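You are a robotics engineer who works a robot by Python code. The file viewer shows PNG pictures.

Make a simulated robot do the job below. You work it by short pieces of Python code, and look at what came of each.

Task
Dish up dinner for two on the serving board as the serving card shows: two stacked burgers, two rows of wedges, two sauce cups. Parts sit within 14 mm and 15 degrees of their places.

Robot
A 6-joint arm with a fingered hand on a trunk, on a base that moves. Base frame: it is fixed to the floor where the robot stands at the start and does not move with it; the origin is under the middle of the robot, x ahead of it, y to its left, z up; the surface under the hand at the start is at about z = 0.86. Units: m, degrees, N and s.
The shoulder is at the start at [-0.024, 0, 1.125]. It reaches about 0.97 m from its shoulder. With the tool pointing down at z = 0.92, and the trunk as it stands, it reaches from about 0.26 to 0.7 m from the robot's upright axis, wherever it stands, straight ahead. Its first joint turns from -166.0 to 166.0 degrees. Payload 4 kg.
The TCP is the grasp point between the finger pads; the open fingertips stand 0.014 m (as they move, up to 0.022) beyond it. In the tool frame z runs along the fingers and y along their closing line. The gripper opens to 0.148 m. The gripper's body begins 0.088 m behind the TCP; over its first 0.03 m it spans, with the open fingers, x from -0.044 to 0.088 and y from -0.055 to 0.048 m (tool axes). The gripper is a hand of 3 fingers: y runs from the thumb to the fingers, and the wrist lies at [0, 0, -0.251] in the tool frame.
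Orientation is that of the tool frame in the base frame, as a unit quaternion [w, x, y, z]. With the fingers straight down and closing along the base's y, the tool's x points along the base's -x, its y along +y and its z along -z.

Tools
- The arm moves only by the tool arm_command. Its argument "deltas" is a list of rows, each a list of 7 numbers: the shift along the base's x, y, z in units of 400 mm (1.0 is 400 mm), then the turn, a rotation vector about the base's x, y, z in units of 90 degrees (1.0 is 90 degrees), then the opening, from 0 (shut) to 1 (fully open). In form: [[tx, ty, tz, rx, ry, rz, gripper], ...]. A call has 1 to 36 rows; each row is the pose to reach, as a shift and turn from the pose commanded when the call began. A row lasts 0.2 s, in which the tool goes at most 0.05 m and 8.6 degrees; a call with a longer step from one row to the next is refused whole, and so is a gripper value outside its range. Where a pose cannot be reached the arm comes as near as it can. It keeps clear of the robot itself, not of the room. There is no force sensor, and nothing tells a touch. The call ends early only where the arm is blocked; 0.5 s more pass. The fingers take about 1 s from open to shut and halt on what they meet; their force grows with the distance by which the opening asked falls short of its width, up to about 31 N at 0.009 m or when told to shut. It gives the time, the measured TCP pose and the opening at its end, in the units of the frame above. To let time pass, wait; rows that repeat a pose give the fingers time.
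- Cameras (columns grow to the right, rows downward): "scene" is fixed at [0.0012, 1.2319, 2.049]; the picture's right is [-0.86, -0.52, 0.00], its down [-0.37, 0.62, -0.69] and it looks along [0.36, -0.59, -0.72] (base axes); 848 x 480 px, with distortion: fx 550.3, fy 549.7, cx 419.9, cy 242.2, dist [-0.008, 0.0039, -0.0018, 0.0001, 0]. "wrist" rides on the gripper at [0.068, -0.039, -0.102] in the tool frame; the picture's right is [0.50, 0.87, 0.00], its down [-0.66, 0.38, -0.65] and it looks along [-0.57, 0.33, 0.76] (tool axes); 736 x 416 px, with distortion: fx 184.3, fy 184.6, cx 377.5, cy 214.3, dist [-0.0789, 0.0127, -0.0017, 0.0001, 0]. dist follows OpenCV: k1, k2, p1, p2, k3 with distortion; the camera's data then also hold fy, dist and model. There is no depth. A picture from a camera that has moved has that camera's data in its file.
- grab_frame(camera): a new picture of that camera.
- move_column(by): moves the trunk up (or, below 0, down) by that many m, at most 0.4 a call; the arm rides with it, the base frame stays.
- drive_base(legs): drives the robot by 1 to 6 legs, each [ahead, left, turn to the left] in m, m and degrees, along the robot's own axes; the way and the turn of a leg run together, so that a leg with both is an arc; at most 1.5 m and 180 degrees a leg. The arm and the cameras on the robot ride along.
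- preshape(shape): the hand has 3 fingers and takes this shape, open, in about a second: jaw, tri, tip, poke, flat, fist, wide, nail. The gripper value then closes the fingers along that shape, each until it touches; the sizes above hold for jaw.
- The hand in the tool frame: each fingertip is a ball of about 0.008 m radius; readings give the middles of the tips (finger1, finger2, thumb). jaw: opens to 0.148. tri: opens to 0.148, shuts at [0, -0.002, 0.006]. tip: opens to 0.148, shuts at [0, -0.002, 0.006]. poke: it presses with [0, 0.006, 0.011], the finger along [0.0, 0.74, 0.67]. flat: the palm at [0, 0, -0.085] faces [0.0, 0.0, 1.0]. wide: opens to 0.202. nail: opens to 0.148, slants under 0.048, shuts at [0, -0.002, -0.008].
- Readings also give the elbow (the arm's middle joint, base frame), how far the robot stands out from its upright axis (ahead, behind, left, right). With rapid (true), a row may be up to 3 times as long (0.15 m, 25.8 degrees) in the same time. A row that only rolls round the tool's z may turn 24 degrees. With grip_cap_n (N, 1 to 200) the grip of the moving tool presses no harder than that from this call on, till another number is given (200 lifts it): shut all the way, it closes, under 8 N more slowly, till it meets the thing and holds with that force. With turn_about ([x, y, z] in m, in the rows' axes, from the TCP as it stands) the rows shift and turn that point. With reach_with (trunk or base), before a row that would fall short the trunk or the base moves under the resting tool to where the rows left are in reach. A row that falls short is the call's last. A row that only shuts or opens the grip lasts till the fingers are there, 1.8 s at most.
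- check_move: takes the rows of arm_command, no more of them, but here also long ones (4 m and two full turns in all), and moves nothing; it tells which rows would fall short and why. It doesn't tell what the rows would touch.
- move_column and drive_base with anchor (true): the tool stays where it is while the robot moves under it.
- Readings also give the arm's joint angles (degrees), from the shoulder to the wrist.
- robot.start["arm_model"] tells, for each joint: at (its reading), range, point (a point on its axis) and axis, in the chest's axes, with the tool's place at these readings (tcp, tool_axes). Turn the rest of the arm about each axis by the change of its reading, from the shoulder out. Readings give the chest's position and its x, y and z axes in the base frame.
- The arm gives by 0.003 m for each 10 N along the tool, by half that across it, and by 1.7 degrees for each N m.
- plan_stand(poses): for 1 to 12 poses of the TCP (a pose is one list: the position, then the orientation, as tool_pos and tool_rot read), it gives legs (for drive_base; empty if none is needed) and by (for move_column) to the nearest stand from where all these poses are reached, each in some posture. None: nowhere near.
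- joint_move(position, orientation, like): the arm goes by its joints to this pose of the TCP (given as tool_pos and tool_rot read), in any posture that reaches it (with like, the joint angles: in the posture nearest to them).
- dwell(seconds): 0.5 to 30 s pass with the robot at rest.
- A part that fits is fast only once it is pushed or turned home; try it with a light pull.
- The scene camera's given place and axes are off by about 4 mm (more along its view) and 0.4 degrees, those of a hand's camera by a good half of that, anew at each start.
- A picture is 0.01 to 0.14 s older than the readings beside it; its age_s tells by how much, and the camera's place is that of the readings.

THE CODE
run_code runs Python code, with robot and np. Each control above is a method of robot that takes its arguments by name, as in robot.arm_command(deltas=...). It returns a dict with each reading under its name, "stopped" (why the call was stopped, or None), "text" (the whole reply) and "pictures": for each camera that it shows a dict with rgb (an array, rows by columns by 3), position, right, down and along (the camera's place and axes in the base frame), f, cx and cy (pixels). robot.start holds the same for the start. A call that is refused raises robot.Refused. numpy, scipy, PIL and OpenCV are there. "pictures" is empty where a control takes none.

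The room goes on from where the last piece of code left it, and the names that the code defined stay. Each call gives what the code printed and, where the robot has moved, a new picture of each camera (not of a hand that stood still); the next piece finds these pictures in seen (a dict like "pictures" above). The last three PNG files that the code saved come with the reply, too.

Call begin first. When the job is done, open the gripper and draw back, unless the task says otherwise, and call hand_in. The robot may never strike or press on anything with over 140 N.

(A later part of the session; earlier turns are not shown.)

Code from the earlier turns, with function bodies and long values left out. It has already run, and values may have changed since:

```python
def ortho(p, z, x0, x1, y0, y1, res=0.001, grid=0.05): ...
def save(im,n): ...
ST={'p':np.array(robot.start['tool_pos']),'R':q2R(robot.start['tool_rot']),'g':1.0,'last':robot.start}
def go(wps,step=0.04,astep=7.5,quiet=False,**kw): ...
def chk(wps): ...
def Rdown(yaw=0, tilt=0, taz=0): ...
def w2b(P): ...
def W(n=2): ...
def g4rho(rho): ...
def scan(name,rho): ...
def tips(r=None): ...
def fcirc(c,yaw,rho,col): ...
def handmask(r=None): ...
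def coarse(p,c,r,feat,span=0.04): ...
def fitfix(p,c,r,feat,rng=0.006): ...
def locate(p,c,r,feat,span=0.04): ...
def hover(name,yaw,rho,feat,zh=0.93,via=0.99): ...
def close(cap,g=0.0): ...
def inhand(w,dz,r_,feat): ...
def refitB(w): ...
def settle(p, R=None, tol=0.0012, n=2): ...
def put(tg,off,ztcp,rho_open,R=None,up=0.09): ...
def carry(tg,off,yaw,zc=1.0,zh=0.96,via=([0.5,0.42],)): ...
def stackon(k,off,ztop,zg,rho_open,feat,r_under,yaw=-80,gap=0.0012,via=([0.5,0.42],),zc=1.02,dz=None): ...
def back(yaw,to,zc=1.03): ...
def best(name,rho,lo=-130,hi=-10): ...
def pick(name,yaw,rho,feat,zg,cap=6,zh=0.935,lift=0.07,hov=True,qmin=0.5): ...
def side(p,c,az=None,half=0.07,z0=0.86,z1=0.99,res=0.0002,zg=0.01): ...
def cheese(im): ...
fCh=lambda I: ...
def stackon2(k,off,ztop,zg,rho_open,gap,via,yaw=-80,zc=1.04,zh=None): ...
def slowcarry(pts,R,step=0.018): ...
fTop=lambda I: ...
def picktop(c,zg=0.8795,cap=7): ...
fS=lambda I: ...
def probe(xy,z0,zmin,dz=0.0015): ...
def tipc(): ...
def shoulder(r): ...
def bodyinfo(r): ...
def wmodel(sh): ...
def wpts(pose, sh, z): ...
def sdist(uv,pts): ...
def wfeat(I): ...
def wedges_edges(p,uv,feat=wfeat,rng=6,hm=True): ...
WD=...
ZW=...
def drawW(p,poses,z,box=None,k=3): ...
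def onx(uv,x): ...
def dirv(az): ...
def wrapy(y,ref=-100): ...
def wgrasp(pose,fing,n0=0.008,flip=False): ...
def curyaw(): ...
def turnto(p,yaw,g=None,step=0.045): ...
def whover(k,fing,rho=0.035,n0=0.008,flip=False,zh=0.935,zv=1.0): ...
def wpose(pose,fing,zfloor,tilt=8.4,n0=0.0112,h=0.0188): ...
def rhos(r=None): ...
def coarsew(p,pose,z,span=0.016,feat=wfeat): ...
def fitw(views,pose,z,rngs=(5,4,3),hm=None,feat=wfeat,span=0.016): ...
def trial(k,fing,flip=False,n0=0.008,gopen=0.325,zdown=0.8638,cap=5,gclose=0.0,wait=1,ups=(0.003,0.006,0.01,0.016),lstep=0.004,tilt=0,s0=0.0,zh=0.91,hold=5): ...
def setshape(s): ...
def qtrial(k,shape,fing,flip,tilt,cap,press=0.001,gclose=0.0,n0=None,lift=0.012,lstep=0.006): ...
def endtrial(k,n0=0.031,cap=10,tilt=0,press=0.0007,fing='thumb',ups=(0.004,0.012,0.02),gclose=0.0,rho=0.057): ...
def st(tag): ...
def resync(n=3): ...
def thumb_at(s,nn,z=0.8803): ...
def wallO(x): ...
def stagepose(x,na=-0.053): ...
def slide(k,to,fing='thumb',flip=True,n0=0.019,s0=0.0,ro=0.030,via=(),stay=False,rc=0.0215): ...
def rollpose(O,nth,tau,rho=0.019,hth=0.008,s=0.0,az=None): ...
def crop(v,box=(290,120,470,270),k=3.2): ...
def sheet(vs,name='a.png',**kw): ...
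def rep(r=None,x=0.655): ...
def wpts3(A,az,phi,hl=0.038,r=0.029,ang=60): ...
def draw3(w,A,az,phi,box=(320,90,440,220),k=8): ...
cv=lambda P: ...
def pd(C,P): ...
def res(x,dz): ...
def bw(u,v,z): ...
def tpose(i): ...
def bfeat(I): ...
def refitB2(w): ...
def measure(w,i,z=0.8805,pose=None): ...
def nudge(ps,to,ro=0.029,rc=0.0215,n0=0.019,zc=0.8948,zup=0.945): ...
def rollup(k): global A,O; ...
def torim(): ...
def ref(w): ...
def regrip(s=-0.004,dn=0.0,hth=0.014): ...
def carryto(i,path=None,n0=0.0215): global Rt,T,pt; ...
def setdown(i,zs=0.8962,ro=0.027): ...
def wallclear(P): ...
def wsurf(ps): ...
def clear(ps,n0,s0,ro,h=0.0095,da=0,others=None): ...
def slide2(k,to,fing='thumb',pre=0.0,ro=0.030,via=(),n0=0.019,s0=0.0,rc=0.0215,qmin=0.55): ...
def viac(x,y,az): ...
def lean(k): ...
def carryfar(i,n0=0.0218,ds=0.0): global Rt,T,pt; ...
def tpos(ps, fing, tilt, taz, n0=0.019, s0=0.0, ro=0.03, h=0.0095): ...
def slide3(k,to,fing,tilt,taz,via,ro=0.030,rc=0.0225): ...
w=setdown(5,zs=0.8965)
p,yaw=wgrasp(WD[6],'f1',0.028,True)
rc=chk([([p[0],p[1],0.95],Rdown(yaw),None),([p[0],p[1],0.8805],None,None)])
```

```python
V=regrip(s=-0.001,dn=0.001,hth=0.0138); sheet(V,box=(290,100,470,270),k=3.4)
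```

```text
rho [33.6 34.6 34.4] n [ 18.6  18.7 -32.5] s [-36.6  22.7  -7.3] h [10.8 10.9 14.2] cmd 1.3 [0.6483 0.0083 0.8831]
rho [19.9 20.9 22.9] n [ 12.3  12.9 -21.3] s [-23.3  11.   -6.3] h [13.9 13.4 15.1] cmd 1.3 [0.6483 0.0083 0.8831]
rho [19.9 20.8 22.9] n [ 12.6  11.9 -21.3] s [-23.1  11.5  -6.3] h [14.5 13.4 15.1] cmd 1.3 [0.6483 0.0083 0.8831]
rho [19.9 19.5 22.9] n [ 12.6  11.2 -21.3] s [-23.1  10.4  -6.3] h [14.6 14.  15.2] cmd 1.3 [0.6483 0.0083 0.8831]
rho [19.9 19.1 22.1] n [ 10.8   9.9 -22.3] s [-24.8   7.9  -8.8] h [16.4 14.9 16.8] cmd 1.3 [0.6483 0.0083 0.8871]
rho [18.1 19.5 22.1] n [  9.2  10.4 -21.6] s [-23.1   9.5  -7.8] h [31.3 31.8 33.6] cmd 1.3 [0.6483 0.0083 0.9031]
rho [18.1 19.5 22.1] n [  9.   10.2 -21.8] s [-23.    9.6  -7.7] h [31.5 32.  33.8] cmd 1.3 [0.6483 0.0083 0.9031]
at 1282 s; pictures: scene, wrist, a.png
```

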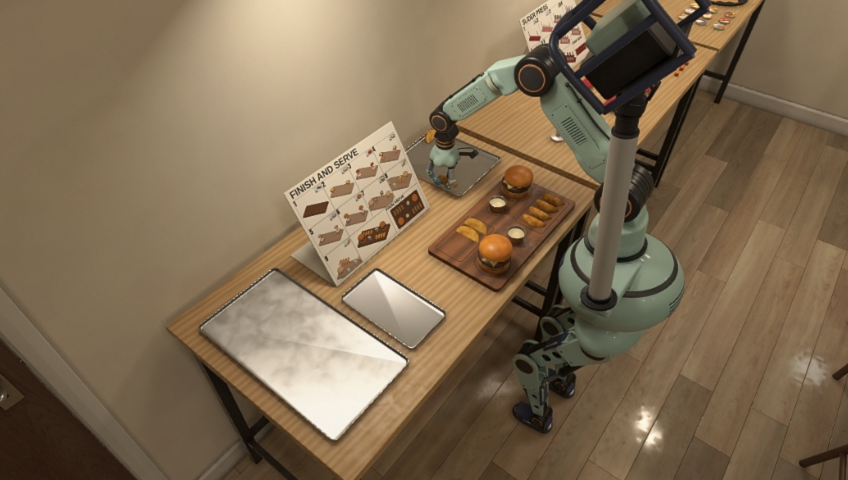

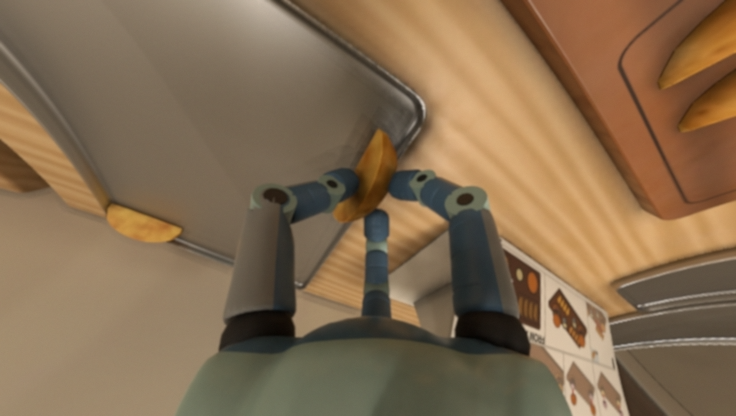

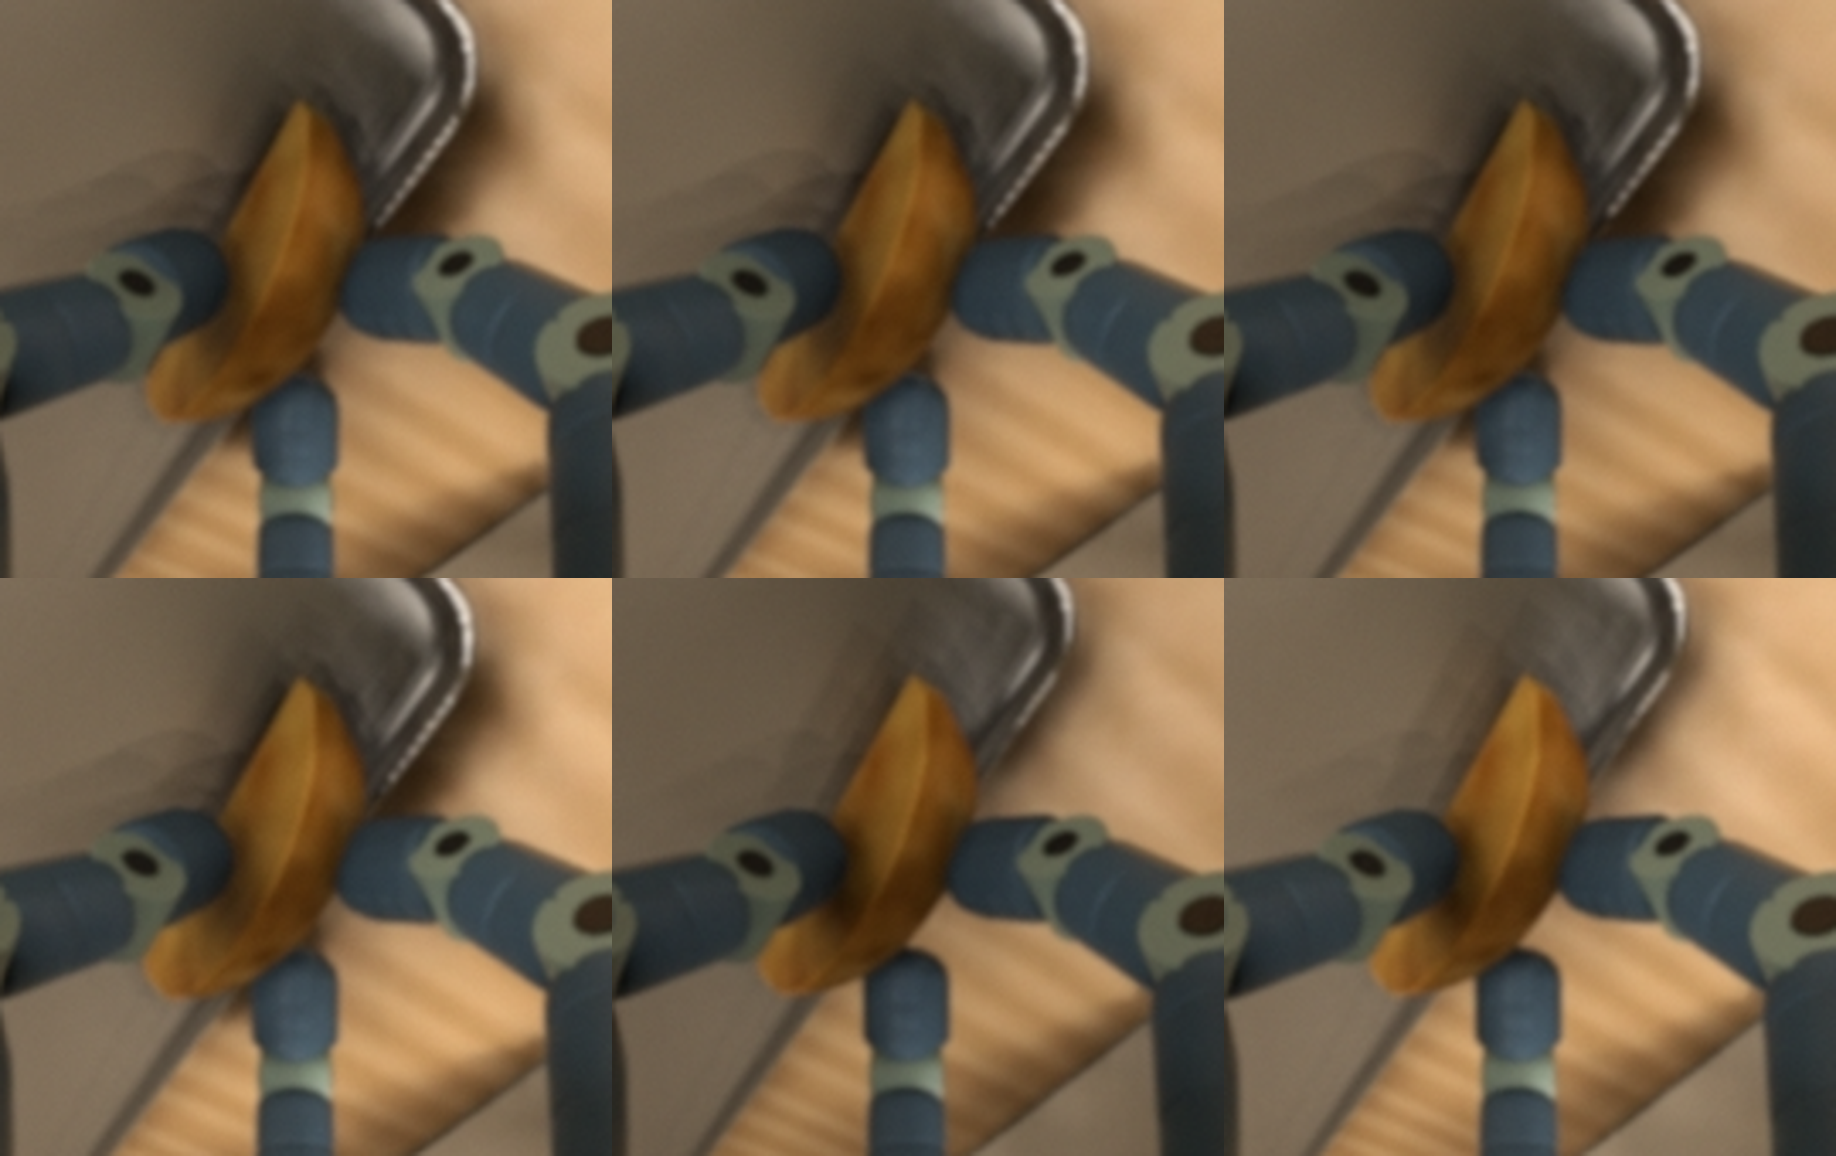

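```python
carryfar(6,ds=0.0015,n0=0.022)
w=setdown(6,zs=0.8965); ps=measure(w,6); ps=measure(w,5)
```

```text
every row is in reach
fingertips at the last pose, as now bent (base frame): [[0.613, 0.039, 0.919], [0.611, 0.006, 0.919], [0.58, 0.026, 0.921]]
carried [0.6022, 0.0228, 0.9236] w 0.0287 -> 0.0292 j [-3.5, 28.5, 0.0, 102.0, -0.3, 45.1, 2.0]
[0.0181 0.0195 0.0221]
every row is in reach
fingertips at the last pose, as now bent (base frame): [[0.495, 0.184, 0.891], [0.462, 0.187, 0.891], [0.483, 0.217, 0.893]]
carried [0.572, 0.0633, 0.9285] w 0.0292 -> 0.0292 j [-6.8, 22.8, 0.0, 112.0, 3.4, 37.3, 94.2]
[0.0173 0.0195 0.0221]
carried [0.4804, 0.1964, 0.9145] w 0.0292 -> 0.0292 j [-26.7, 18.4, 0.0, 125.9, -1.7, 27.5, 118.1]
[0.0185 0.0195 0.0221]
err [-0.3  1.1 -0.5]
[0.4807, 0.1947, 0.8961] [0.0197 0.0195 0.0221] [0.0115 0.0113 0.0131]
[0.0257 0.0261 0.0264]
slot 6 q 0.94 du,dv mm -0.4 -0.8 daz -0.6 board shift [1.4 0.3] 67 0.31
slot 5 q 0.82 du,dv mm 0.2 -1.8 daz 0.4 board shift [1.4 0.3] 67 0.31
at 1300 s; pictures: scene, wrist, a.png
```

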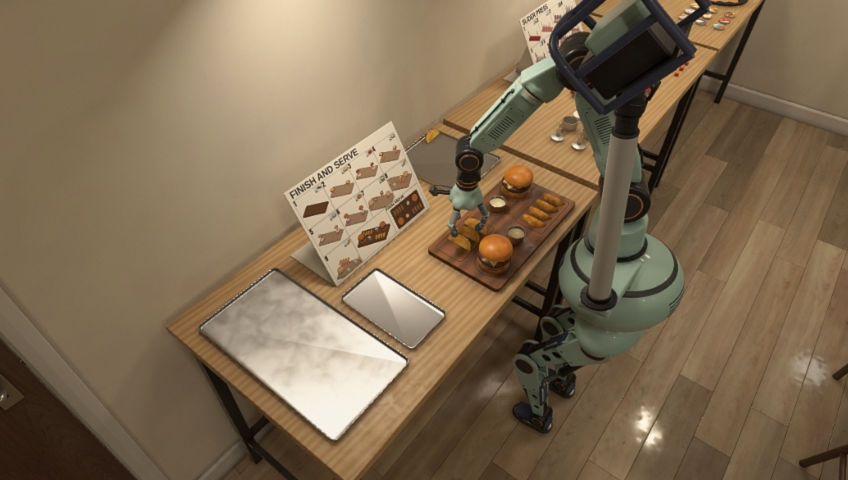

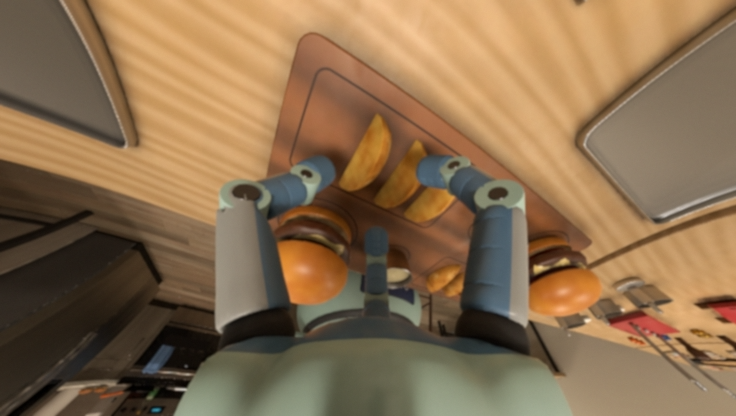

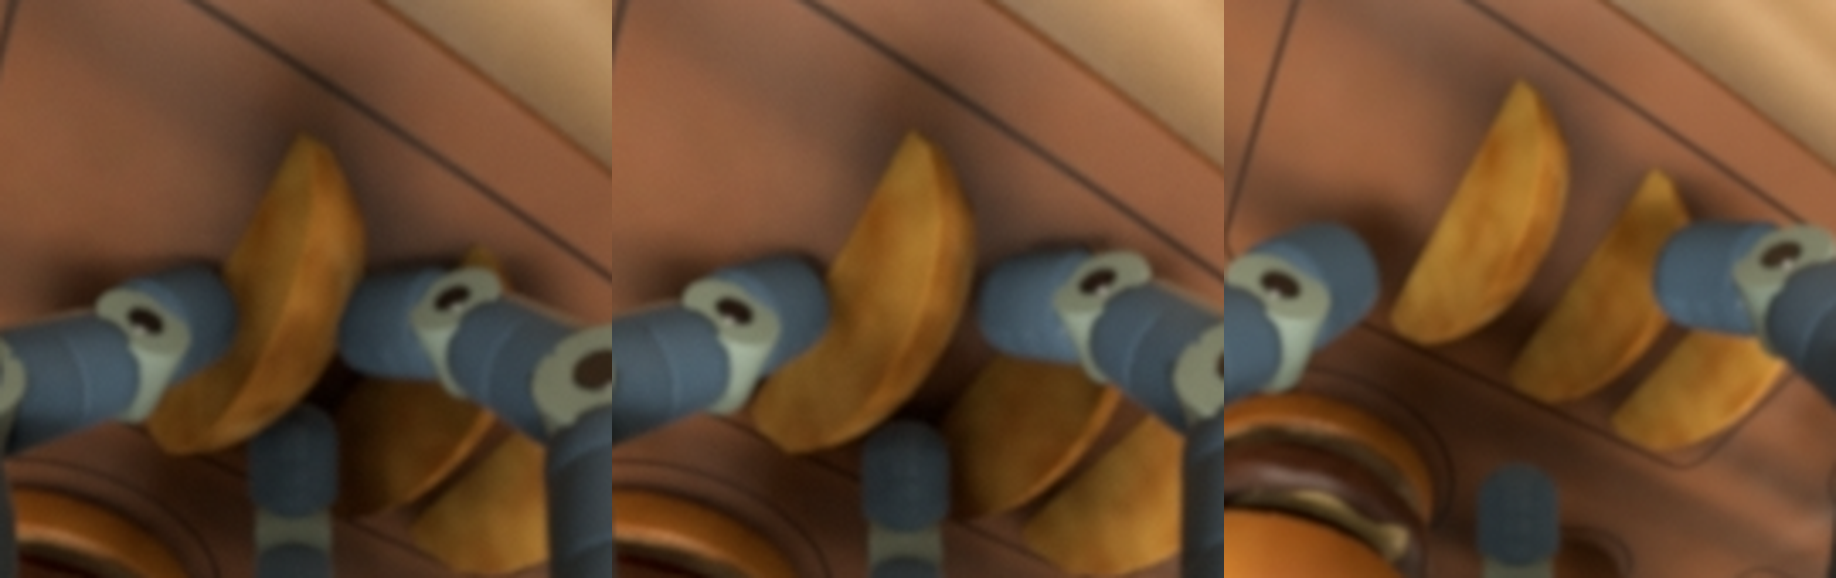

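```python
WD.pop(6,None)
go([(np.r_[ST['p'][:2],1.01],None,g4rho(0.03),0.03),([0.50,0.08,1.02],None,None,0.04),([0.58,-0.04,1.01],None,None,0.04)],quiet=True)
turnto([0.70,-0.16,0.98],-93)
p,R,tp=tpos(WD[8],'thumb',16,-16); print(p,tp.round(4),w2b(tp[:,:2]).round(3))
rc=chk([(p+[-0.03,0,0.06],R,None),(p+[0,0,0.035],R,None),(p,R,None)]); assert 'every row' in rc['text']
go([(p+[-0.06,0.01,0.07],R,None,0.025)],quiet=True); wa=W(2)
go([(p+[-0.025,0,0.045],R,None,0.012)],quiet=True); w=W(2)
for vs in ([wa],[w],[wa,w]): print(fitw(vs,WD[8],ZW,span=0.004,hm=True))
save(drawW(w,[WD[8]],ZW,box=(250,80,510,280),k=4),'a.png')
save(ortho(w,0.8614,0.76,0.94,-0.32,-0.10,0.00025,grid=0.02),'b.png')
```

```text
[ 0.8382 -0.2248  0.8883] [[ 0.8558 -0.1999  0.885 ]
 [ 0.8527 -0.2517  0.8882]
 [ 0.811  -0.224   0.8745]] [[0.213 0.483]
 [0.264 0.486]
 [0.242 0.441]]
every row is in reach
fingertips at the last pose, as now bent (base frame): [[0.856, -0.2, 0.885], [0.852, -0.252, 0.888], [0.811, -0.224, 0.874]]
(array([ 0.8216, -0.2222, -3.1454]), 0.6)
(array([ 0.8197, -0.2231, -2.9119]), 0.62)
(array([ 0.8212, -0.2238, -3.2711]), 0.46)
at 1308 s; pictures: scene, wrist, a.png, b.png
```

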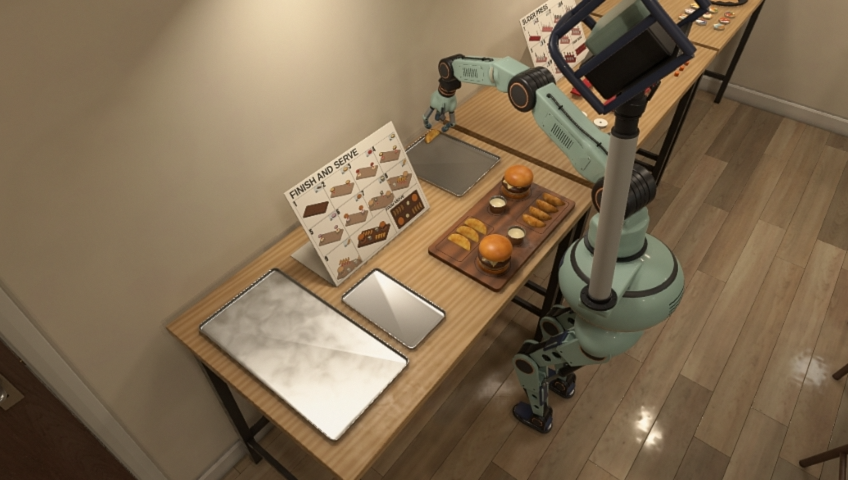

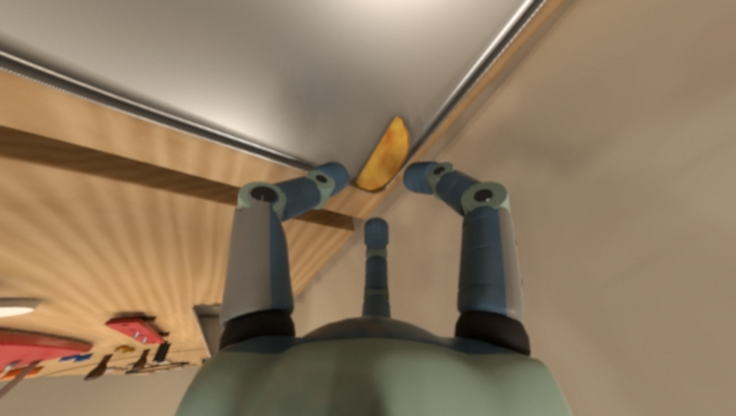

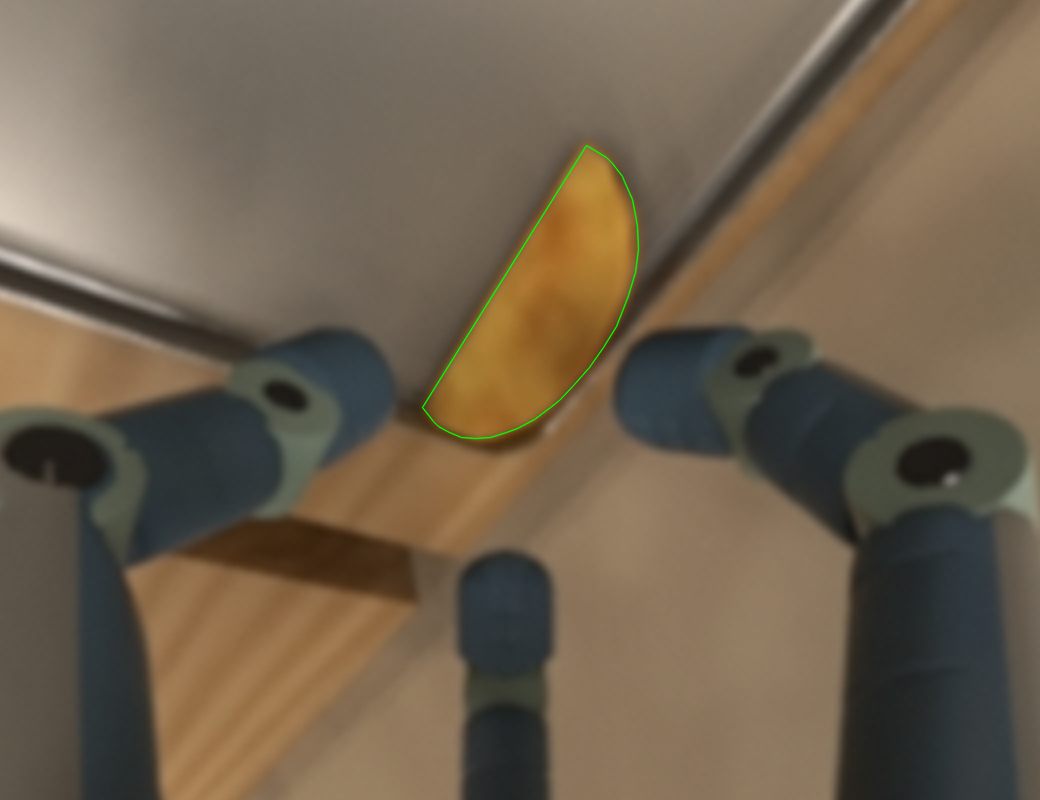

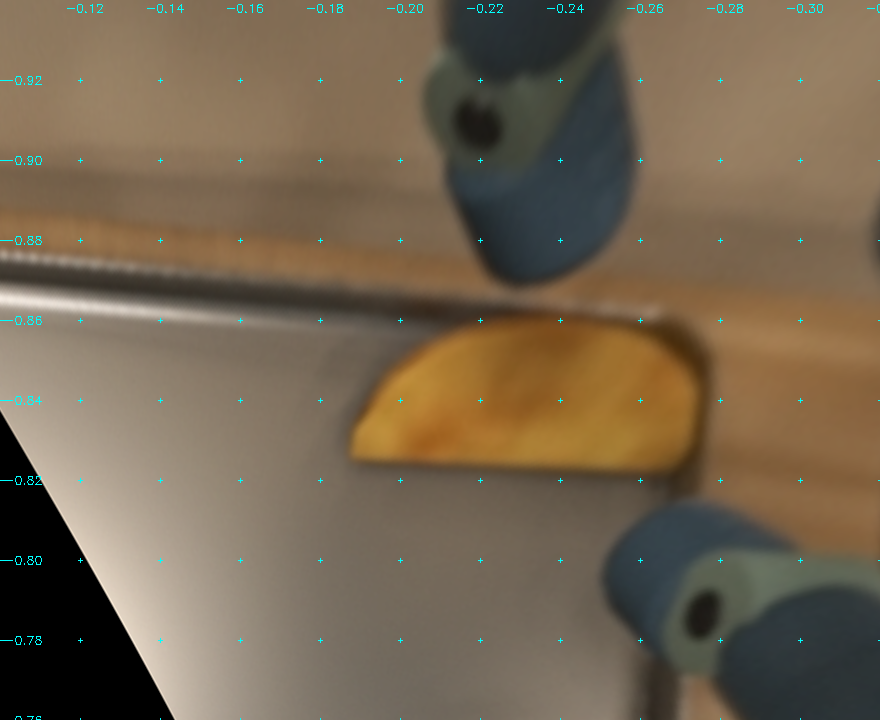

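```python
WD[8]=np.array([0.8207,-0.2235,-3.0])
p,R,tp=tpos(WD[8],'thumb',16,-14,n0=0.0175,ro=0.0275); print(p,tp.round(4))
kn=p+R.apply([[0.0555*0.866,0.0555*0.5,-0.045],[-0.0555*0.866,0.0555*0.5,-0.045]]); print('knuckle v',w2b(kn[:,:2])[:,1]+0.011)
rc=chk([(p+[0,0,0.03],R,None),(p,R,None)]); assert 'every row' in rc['text']
go([(p+[-0.002,0,0.03],R,g4rho(0.0275),0.008),(p,None,None,0.005)],quiet=True); rep(); V=[W(1)]
go([(None,None,g4rho(0.0215))],quiet=True,grip_cap_n=3); rep(); V.append(W(1))
p,R,tp=tpos(viac(0.815,-0.216,-3),'thumb',14,-14,ro=0.0215); go([(p,R,None,0.005)],quiet=True); rep(); V.append(W(1))
p,R,tp=tpos(viac(0.785,-0.195,-3),'thumb',8,-14,ro=0.0215); go([(p,R,None,0.006)],quiet=True); rep(); V.append(W(1))
sheet(V,box=(280,90,480,270),k=3)
```

```text
[ 0.8366 -0.224   0.8877] [[ 0.8528 -0.2013  0.8844]
 [ 0.85   -0.2487  0.8869]
 [ 0.8117 -0.2232  0.8745]]
knuckle v [0.4889 0.4945]
every row is in reach
fingertips at the last pose, as now bent (base frame): [[0.854, -0.2, 0.884], [0.851, -0.252, 0.887], [0.809, -0.224, 0.874]]
rho [27.2 27.8 27. ] n [-193.7 -241.7 -218.6] s [210.2 211.1 171.7] h [20.1 21.8 10. ] cmd -217.7 [ 0.8366 -0.224   0.8877]
rho [20.2 19.7 18.6] n [-200.5 -235.  -218.1] s [207.8 206.3 179.6] h [20.1 21.9 13.1] cmd -217.7 [ 0.8366 -0.224   0.8877]
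rho [20.9 21.6 21.5] n [-192.  -228.6 -210.5] s [185.  185.1 153.6] h [16.8 18.3  9.9] cmd -210.9 [ 0.8136 -0.2156  0.8854]
rho [20.9 21.3 21.5] n [-174.7 -210.6 -193.1] s [152.2 152.7 120.3] h [12.5 14.2  8.6] cmd -192.1 [ 0.7842 -0.1948  0.8834]
at 1315 s; pictures: scene, wrist, a.png
```

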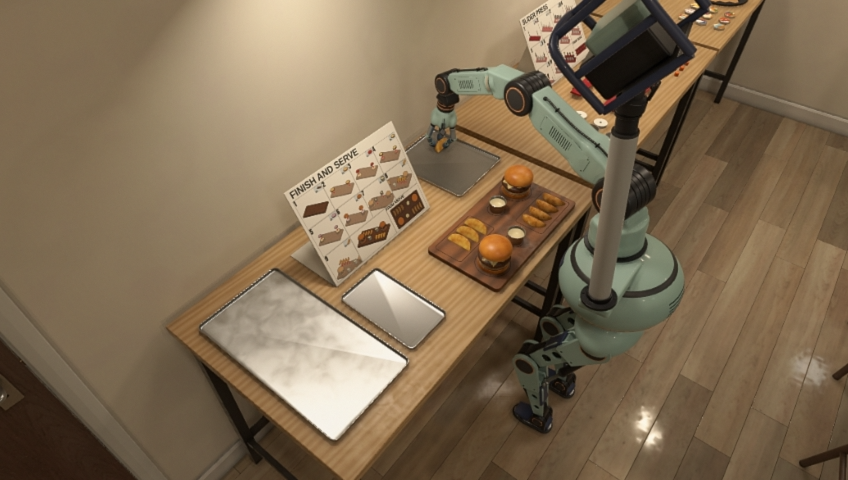

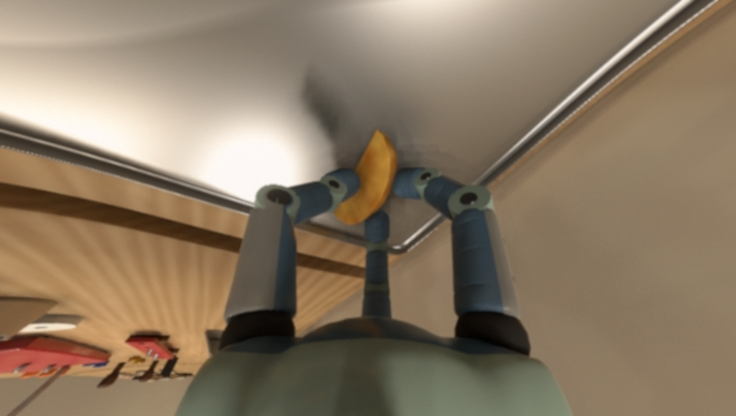

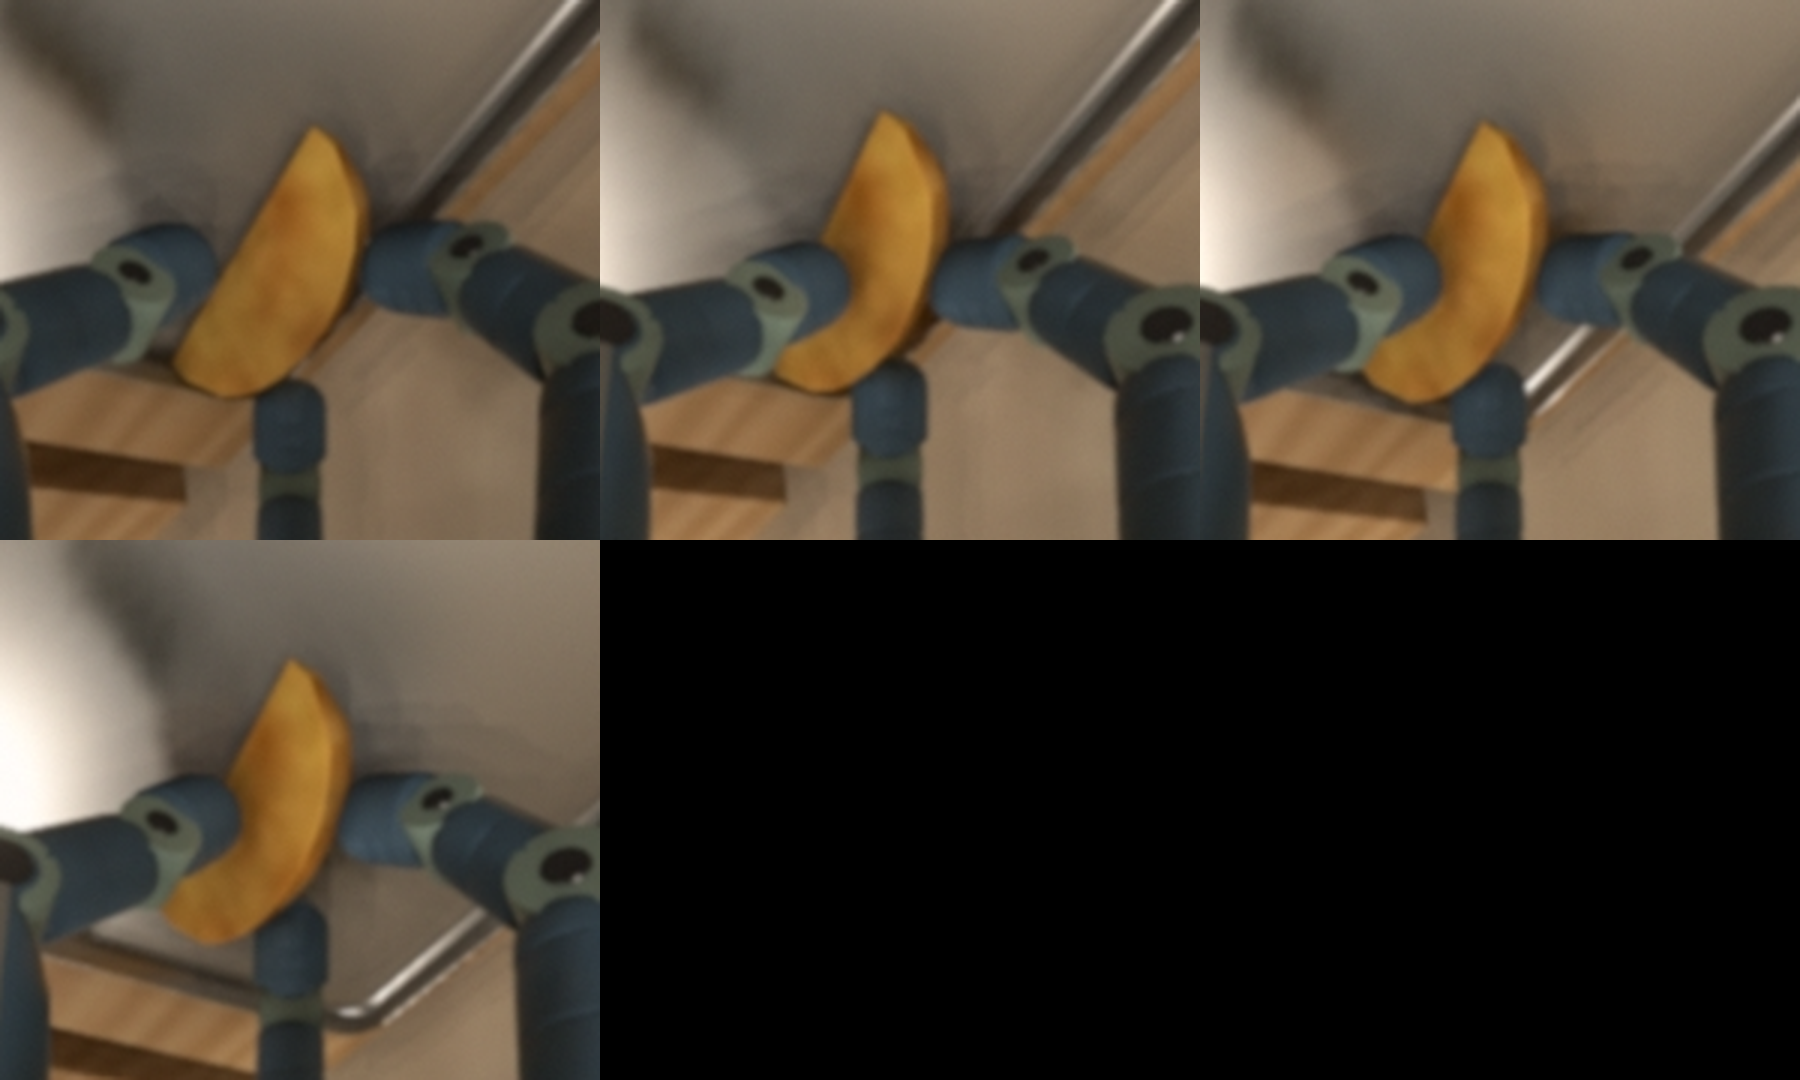

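```python
to=stagepose(0.655,-0.056)
for v in (viac(0.745,-0.16,0),viac(0.685,-0.105,55),to):
    p,R,tp=tpos(v,'thumb',0,-14,ro=0.0215); go([(p,R,None,0.008)],astep=5,quiet=True)
rep(); go([(None,None,g4rho(0.03))],quiet=True); go([([p[0],p[1],0.93],None,None,0.012)],quiet=True)
w=W(1); ps,q=fitw([w],to,ZW,span=0.008); print('now',ps,q); WD[8]=ps; assert q>0.55
lean(8)
```

```text
rho [18.8 20.3 20.9] n [-28.8 -27.4 -58.2] s [-16.2  18.3   0.8] h [10.5 10.3 10.5] cmd -37.0 [ 0.6525 -0.0304  0.8805]
now [ 0.6501 -0.0536 88.7618] 0.86
at [ 0.6481 -0.0546 87.8844] 0.9
s -0.0027221727854183967 na -0.061478243073359425
rho [19.9 22.2 21.3] n [-34.  -32.1 -65.7] s [-20.2  15.3  -3.3] h [9.3 8.9 8.6] cmd -43.5 [ 0.6493 -0.0366  0.8795]
rho [20.4 22.4 20.4] n [-34.4 -34.  -65. ] s [-21.   15.6  -3.4] h [14.5 15.4  8.7] cmd -46.8 [ 0.6491 -0.04    0.8822]
rho [19.7 22.1 20.2] n [-40.3 -37.9 -68.2] s [-21.3  14.7  -4.5] h [17.5 17.8  7.5] cmd -50.7 [ 0.6488 -0.0438  0.8846]
rho [19.7 22.1 20.2] n [-45.9 -43.6 -71.5] s [-20.3  15.7  -3.5] h [21.3 22.1  6.6] cmd -54.5 [ 0.6486 -0.0477  0.8867]
rho [19.7 21.1 20.2] n [-23.5 -22.5 -48.1] s [-20.5  15.   -3.8] h [23.5 24.1  7. ] cmd -33.6 [ 0.65   -0.0268  0.8876]
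rho [19.7 21.1 20.2] n [ -8.6  -7.6 -33.2] s [-20.5  15.   -3.8] h [22.7 23.3  6.2] cmd -17.6 [ 0.6511 -0.0108  0.8876]
rho [19.7 21.1 20.2] n [  2.1   3.1 -23.3] s [-20.8  14.7  -4.1] h [21.7 22.5  6.5] cmd -8.5 [ 0.6517 -0.0017  0.8869]
rho [24.9 25.6 25. ] n [  5.1   5.9 -27.2] s [-25.7  18.1  -4.4] h [24.5 25.4  6.5] cmd -8.5 [ 0.6517 -0.0017  0.8869]
rho [30.6 30.8 30.9] n [ 15.2  13.8 -32. ] s [-29.7  23.1  -3.6] h [44.  44.1 43.7] cmd 0.0 [0.6523 0.0067 0.916 ]
at 1341 s; pictures: scene, wrist, a.png
```

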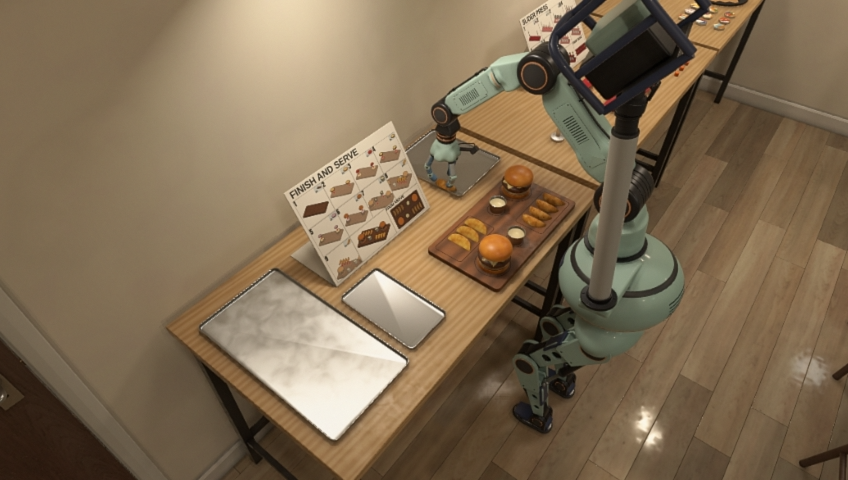

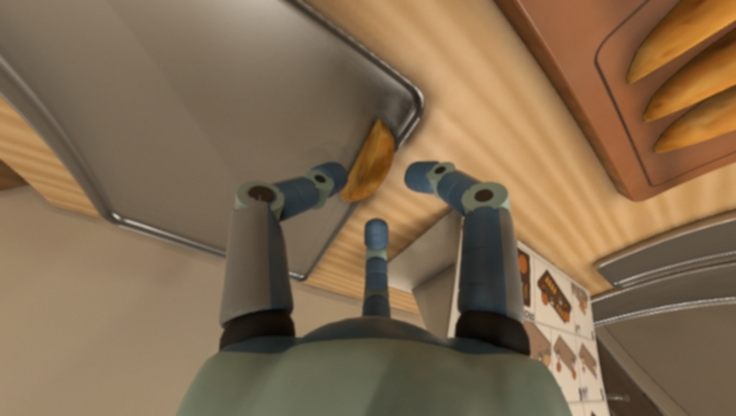

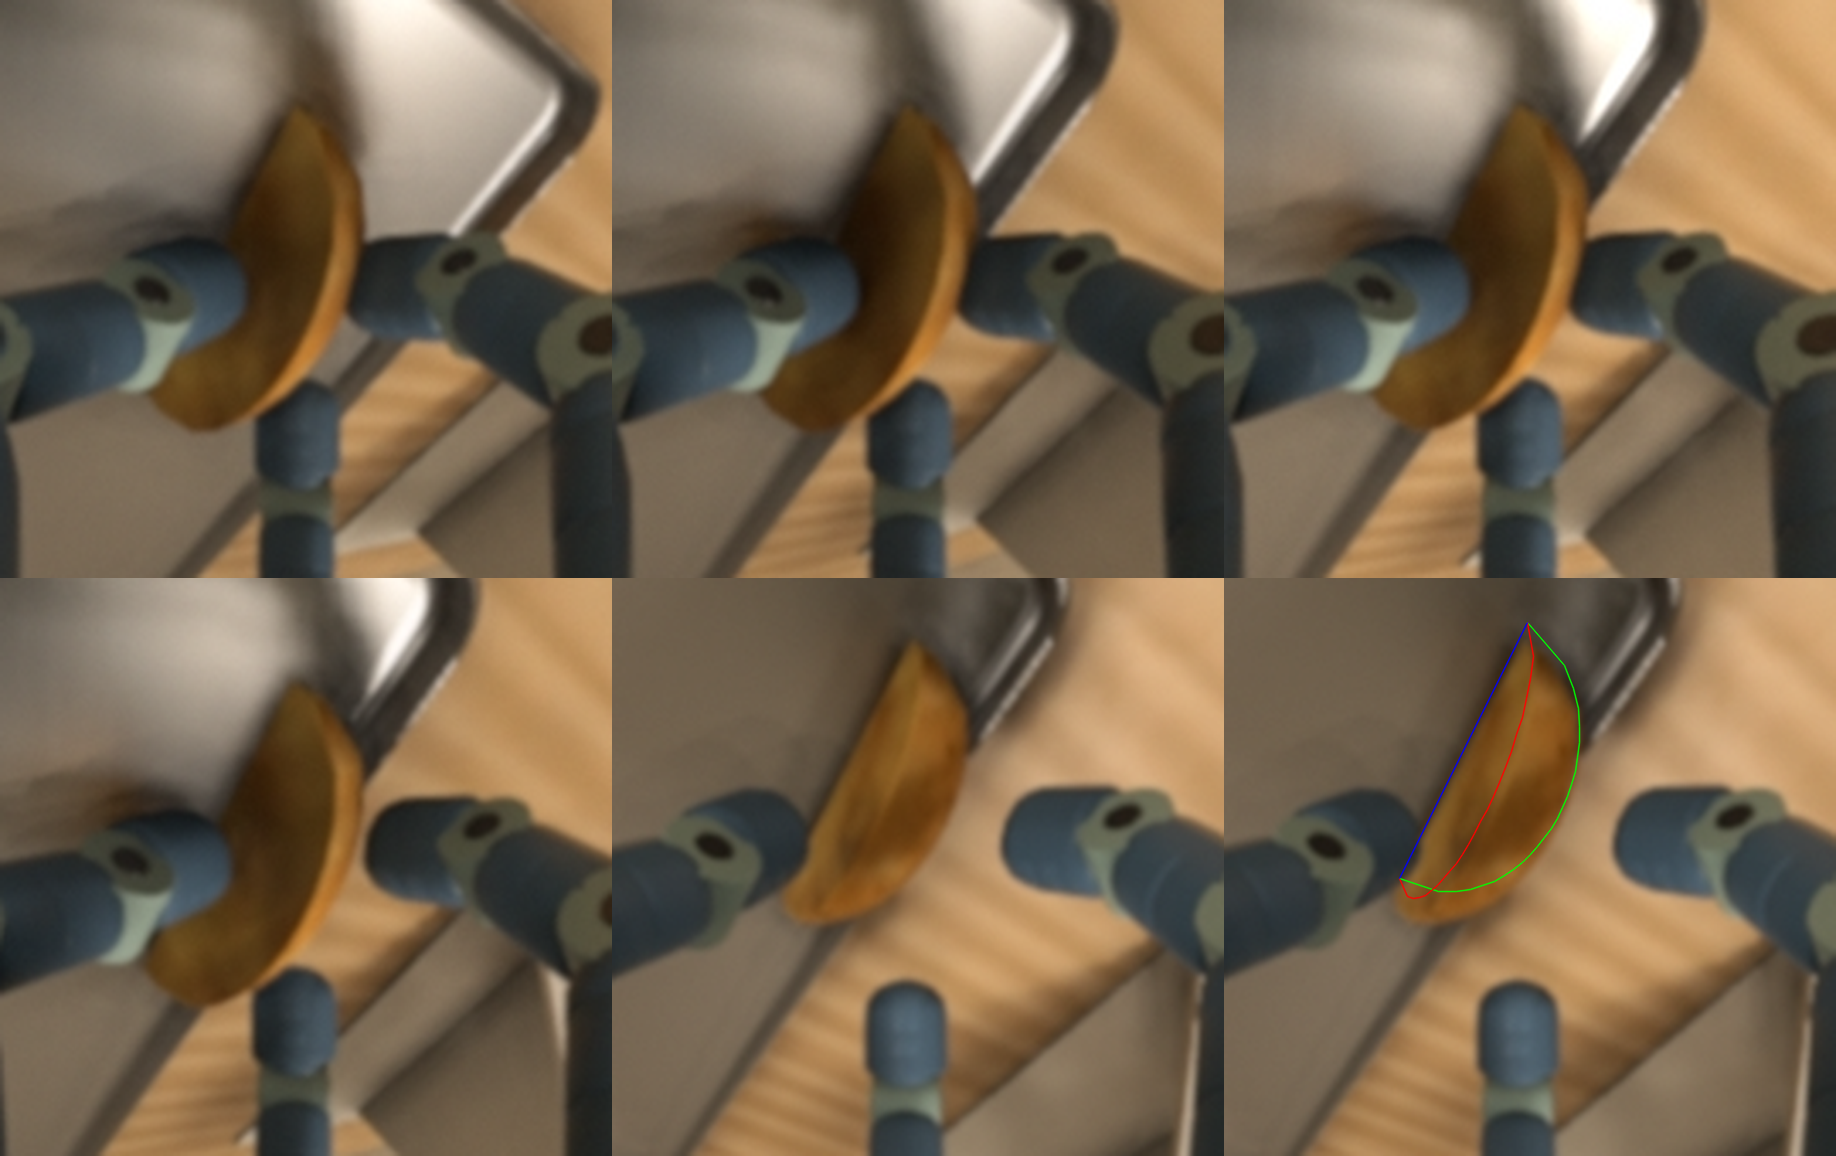

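```python
V=regrip(s=0.002,dn=0.001,hth=0.015); sheet(V,box=(290,100,470,270),k=3.4)
```

```text
rho [32.8 33.9 33.8] n [ 17.6  17.8 -32.4] s [-29.   29.   -0.8] h [ 9.6 10.4 13.7] cmd 1.3 [0.6544 0.0079 0.8843]
rho [19.7 19.6 23.2] n [  9.9   9.8 -23.2] s [-17.9  16.1  -1.5] h [13.4 14.4 15.3] cmd 1.3 [0.6544 0.0079 0.8843]
rho [19.7 19.3 22.7] n [  9.8   9.5 -22.8] s [-18.   15.8  -0.8] h [13.5 13.7 14.8] cmd 1.3 [0.6544 0.0079 0.8843]
rho [18.7 18.9 22.5] n [  9.9  10.2 -22.6] s [-16.7  15.   -0.8] h [13.5 15.7 15.6] cmd 1.3 [0.6544 0.0079 0.8843]
rho [18.7 18.9 22.5] n [ 11.1  11.4 -21.3] s [-16.2  15.5  -0.3] h [16.8 19.  18.9] cmd 1.3 [0.6544 0.0079 0.8883]
rho [18.7 18.2 21.8] n [ 10.4   9.2 -21.4] s [-17.3  14.5  -1.5] h [32.7 33.4 33.8] cmd 1.3 [0.6544 0.0079 0.9043]
rho [19.5 19.9 22.1] n [ 10.7  10.6 -21.6] s [-18.1  15.6  -2.1] h [32.1 33.4 35.6] cmd 1.3 [0.6544 0.0079 0.9043]
at 1350 s; pictures: scene, wrist, a.png
```

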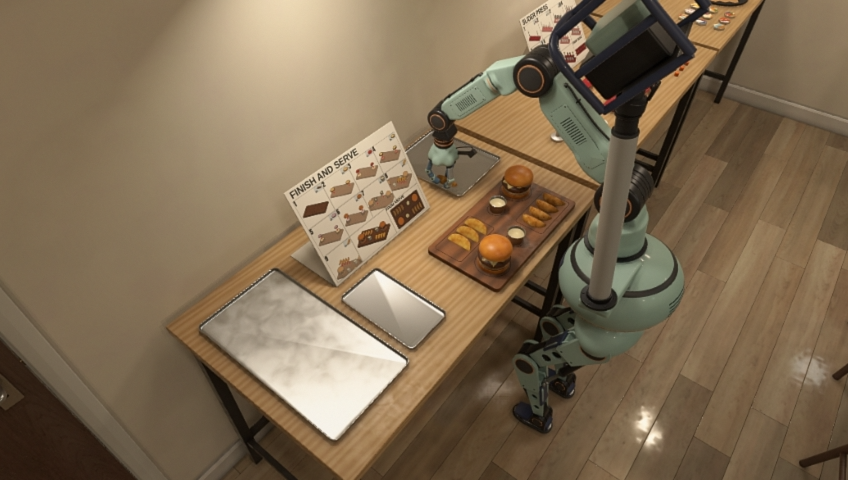

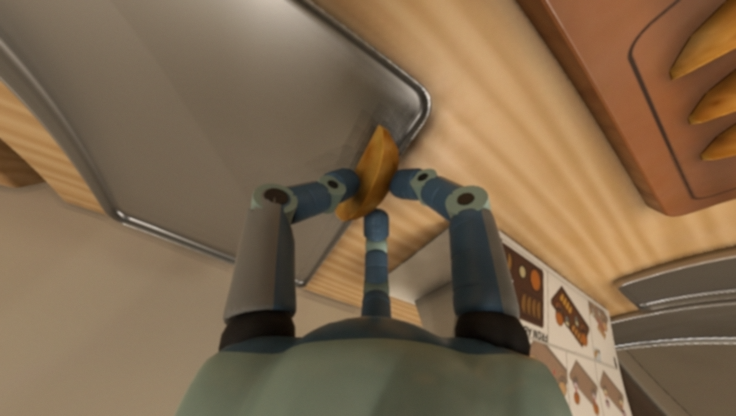

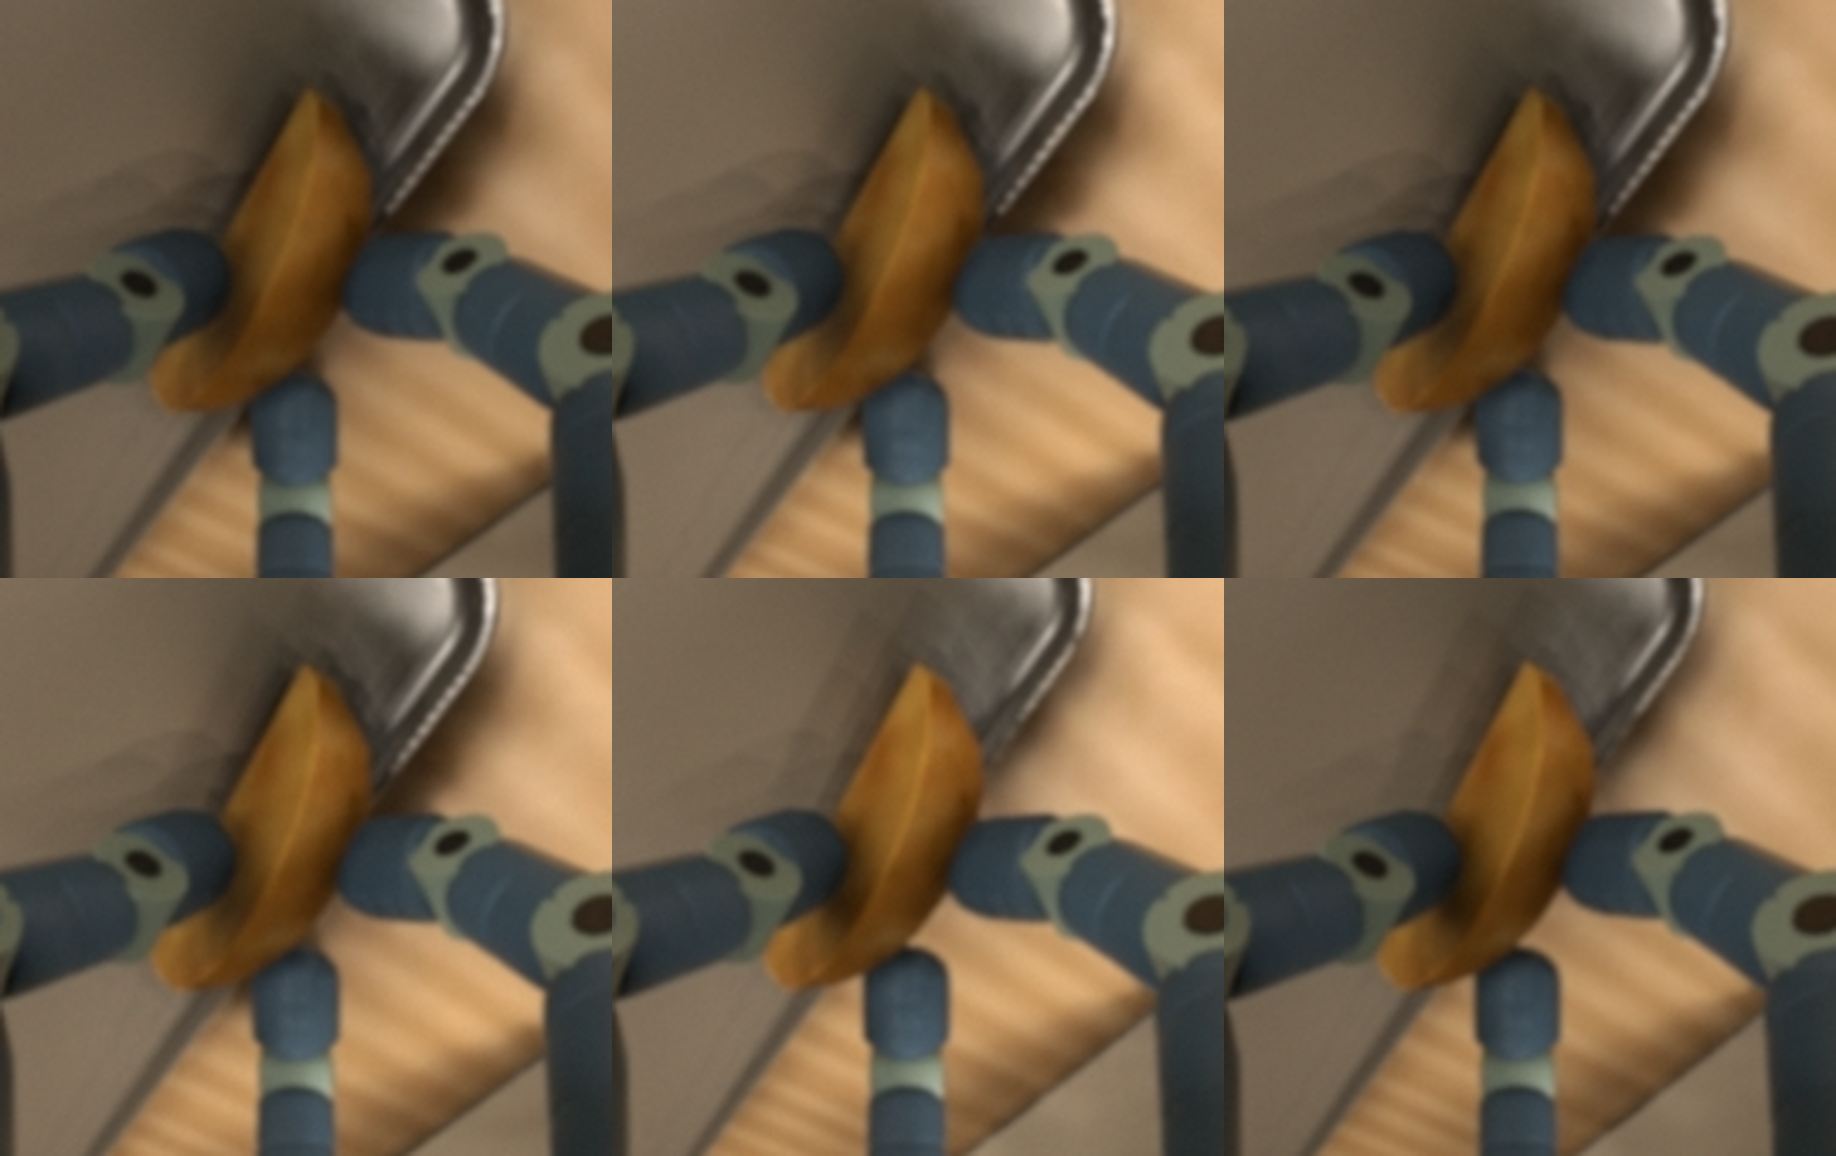

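```python
carryfar(7,ds=0.0,n0=0.022)
w=setdown(7,zs=0.8972); ps=measure(w,7); ps=measure(w,6); ps=measure(w,5)
```

```text
every row is in reach
fingertips at the last pose, as now bent (base frame): [[0.614, 0.04, 0.918], [0.611, 0.006, 0.919], [0.58, 0.026, 0.921]]
carried [0.6027, 0.0244, 0.9243] w 0.0276 -> 0.0292 j [-3.5, 28.3, 0.0, 102.2, -0.2, 44.9, 2.1]
[0.0193 0.0199 0.0221]
every row is in reach
fingertips at the last pose, as now bent (base frame): [[0.499, 0.225, 0.892], [0.466, 0.229, 0.891], [0.486, 0.259, 0.893]]
carried [0.5712, 0.0614, 0.9302] w 0.0292 -> 0.0293 j [-6.6, 22.6, 0.0, 112.1, 3.4, 37.5, 93.9]
[0.0192 0.0195 0.0221]
carried [0.4835, 0.2363, 0.9124] w 0.0293 -> 0.029 j [-32.0, 20.6, 0.0, 122.3, -3.0, 29.2, 124.4]
[0.0192 0.0198 0.0221]
err [-0.7 -0.9 -2.6]
[0.4825, 0.2376, 0.8968] [0.0192 0.0198 0.0221] [0.0124 0.0123 0.0148]
[0.0261 0.0269 0.0271]
slot 7 q 0.94 du,dv mm -0.8 -1.1 daz 2.1 board shift [ 0.1 -0.4] 66 0.29
slot 6 q 0.78 du,dv mm -0.5 -1.2 daz -0.6 board shift [ 0.1 -0.4] 66 0.29
slot 5 q 0.62 du,dv mm -0.4 -2.6 daz 1.7 board shift [ 0.1 -0.4] 66 0.29
at 1368 s; pictures: scene, wrist, a.png
```

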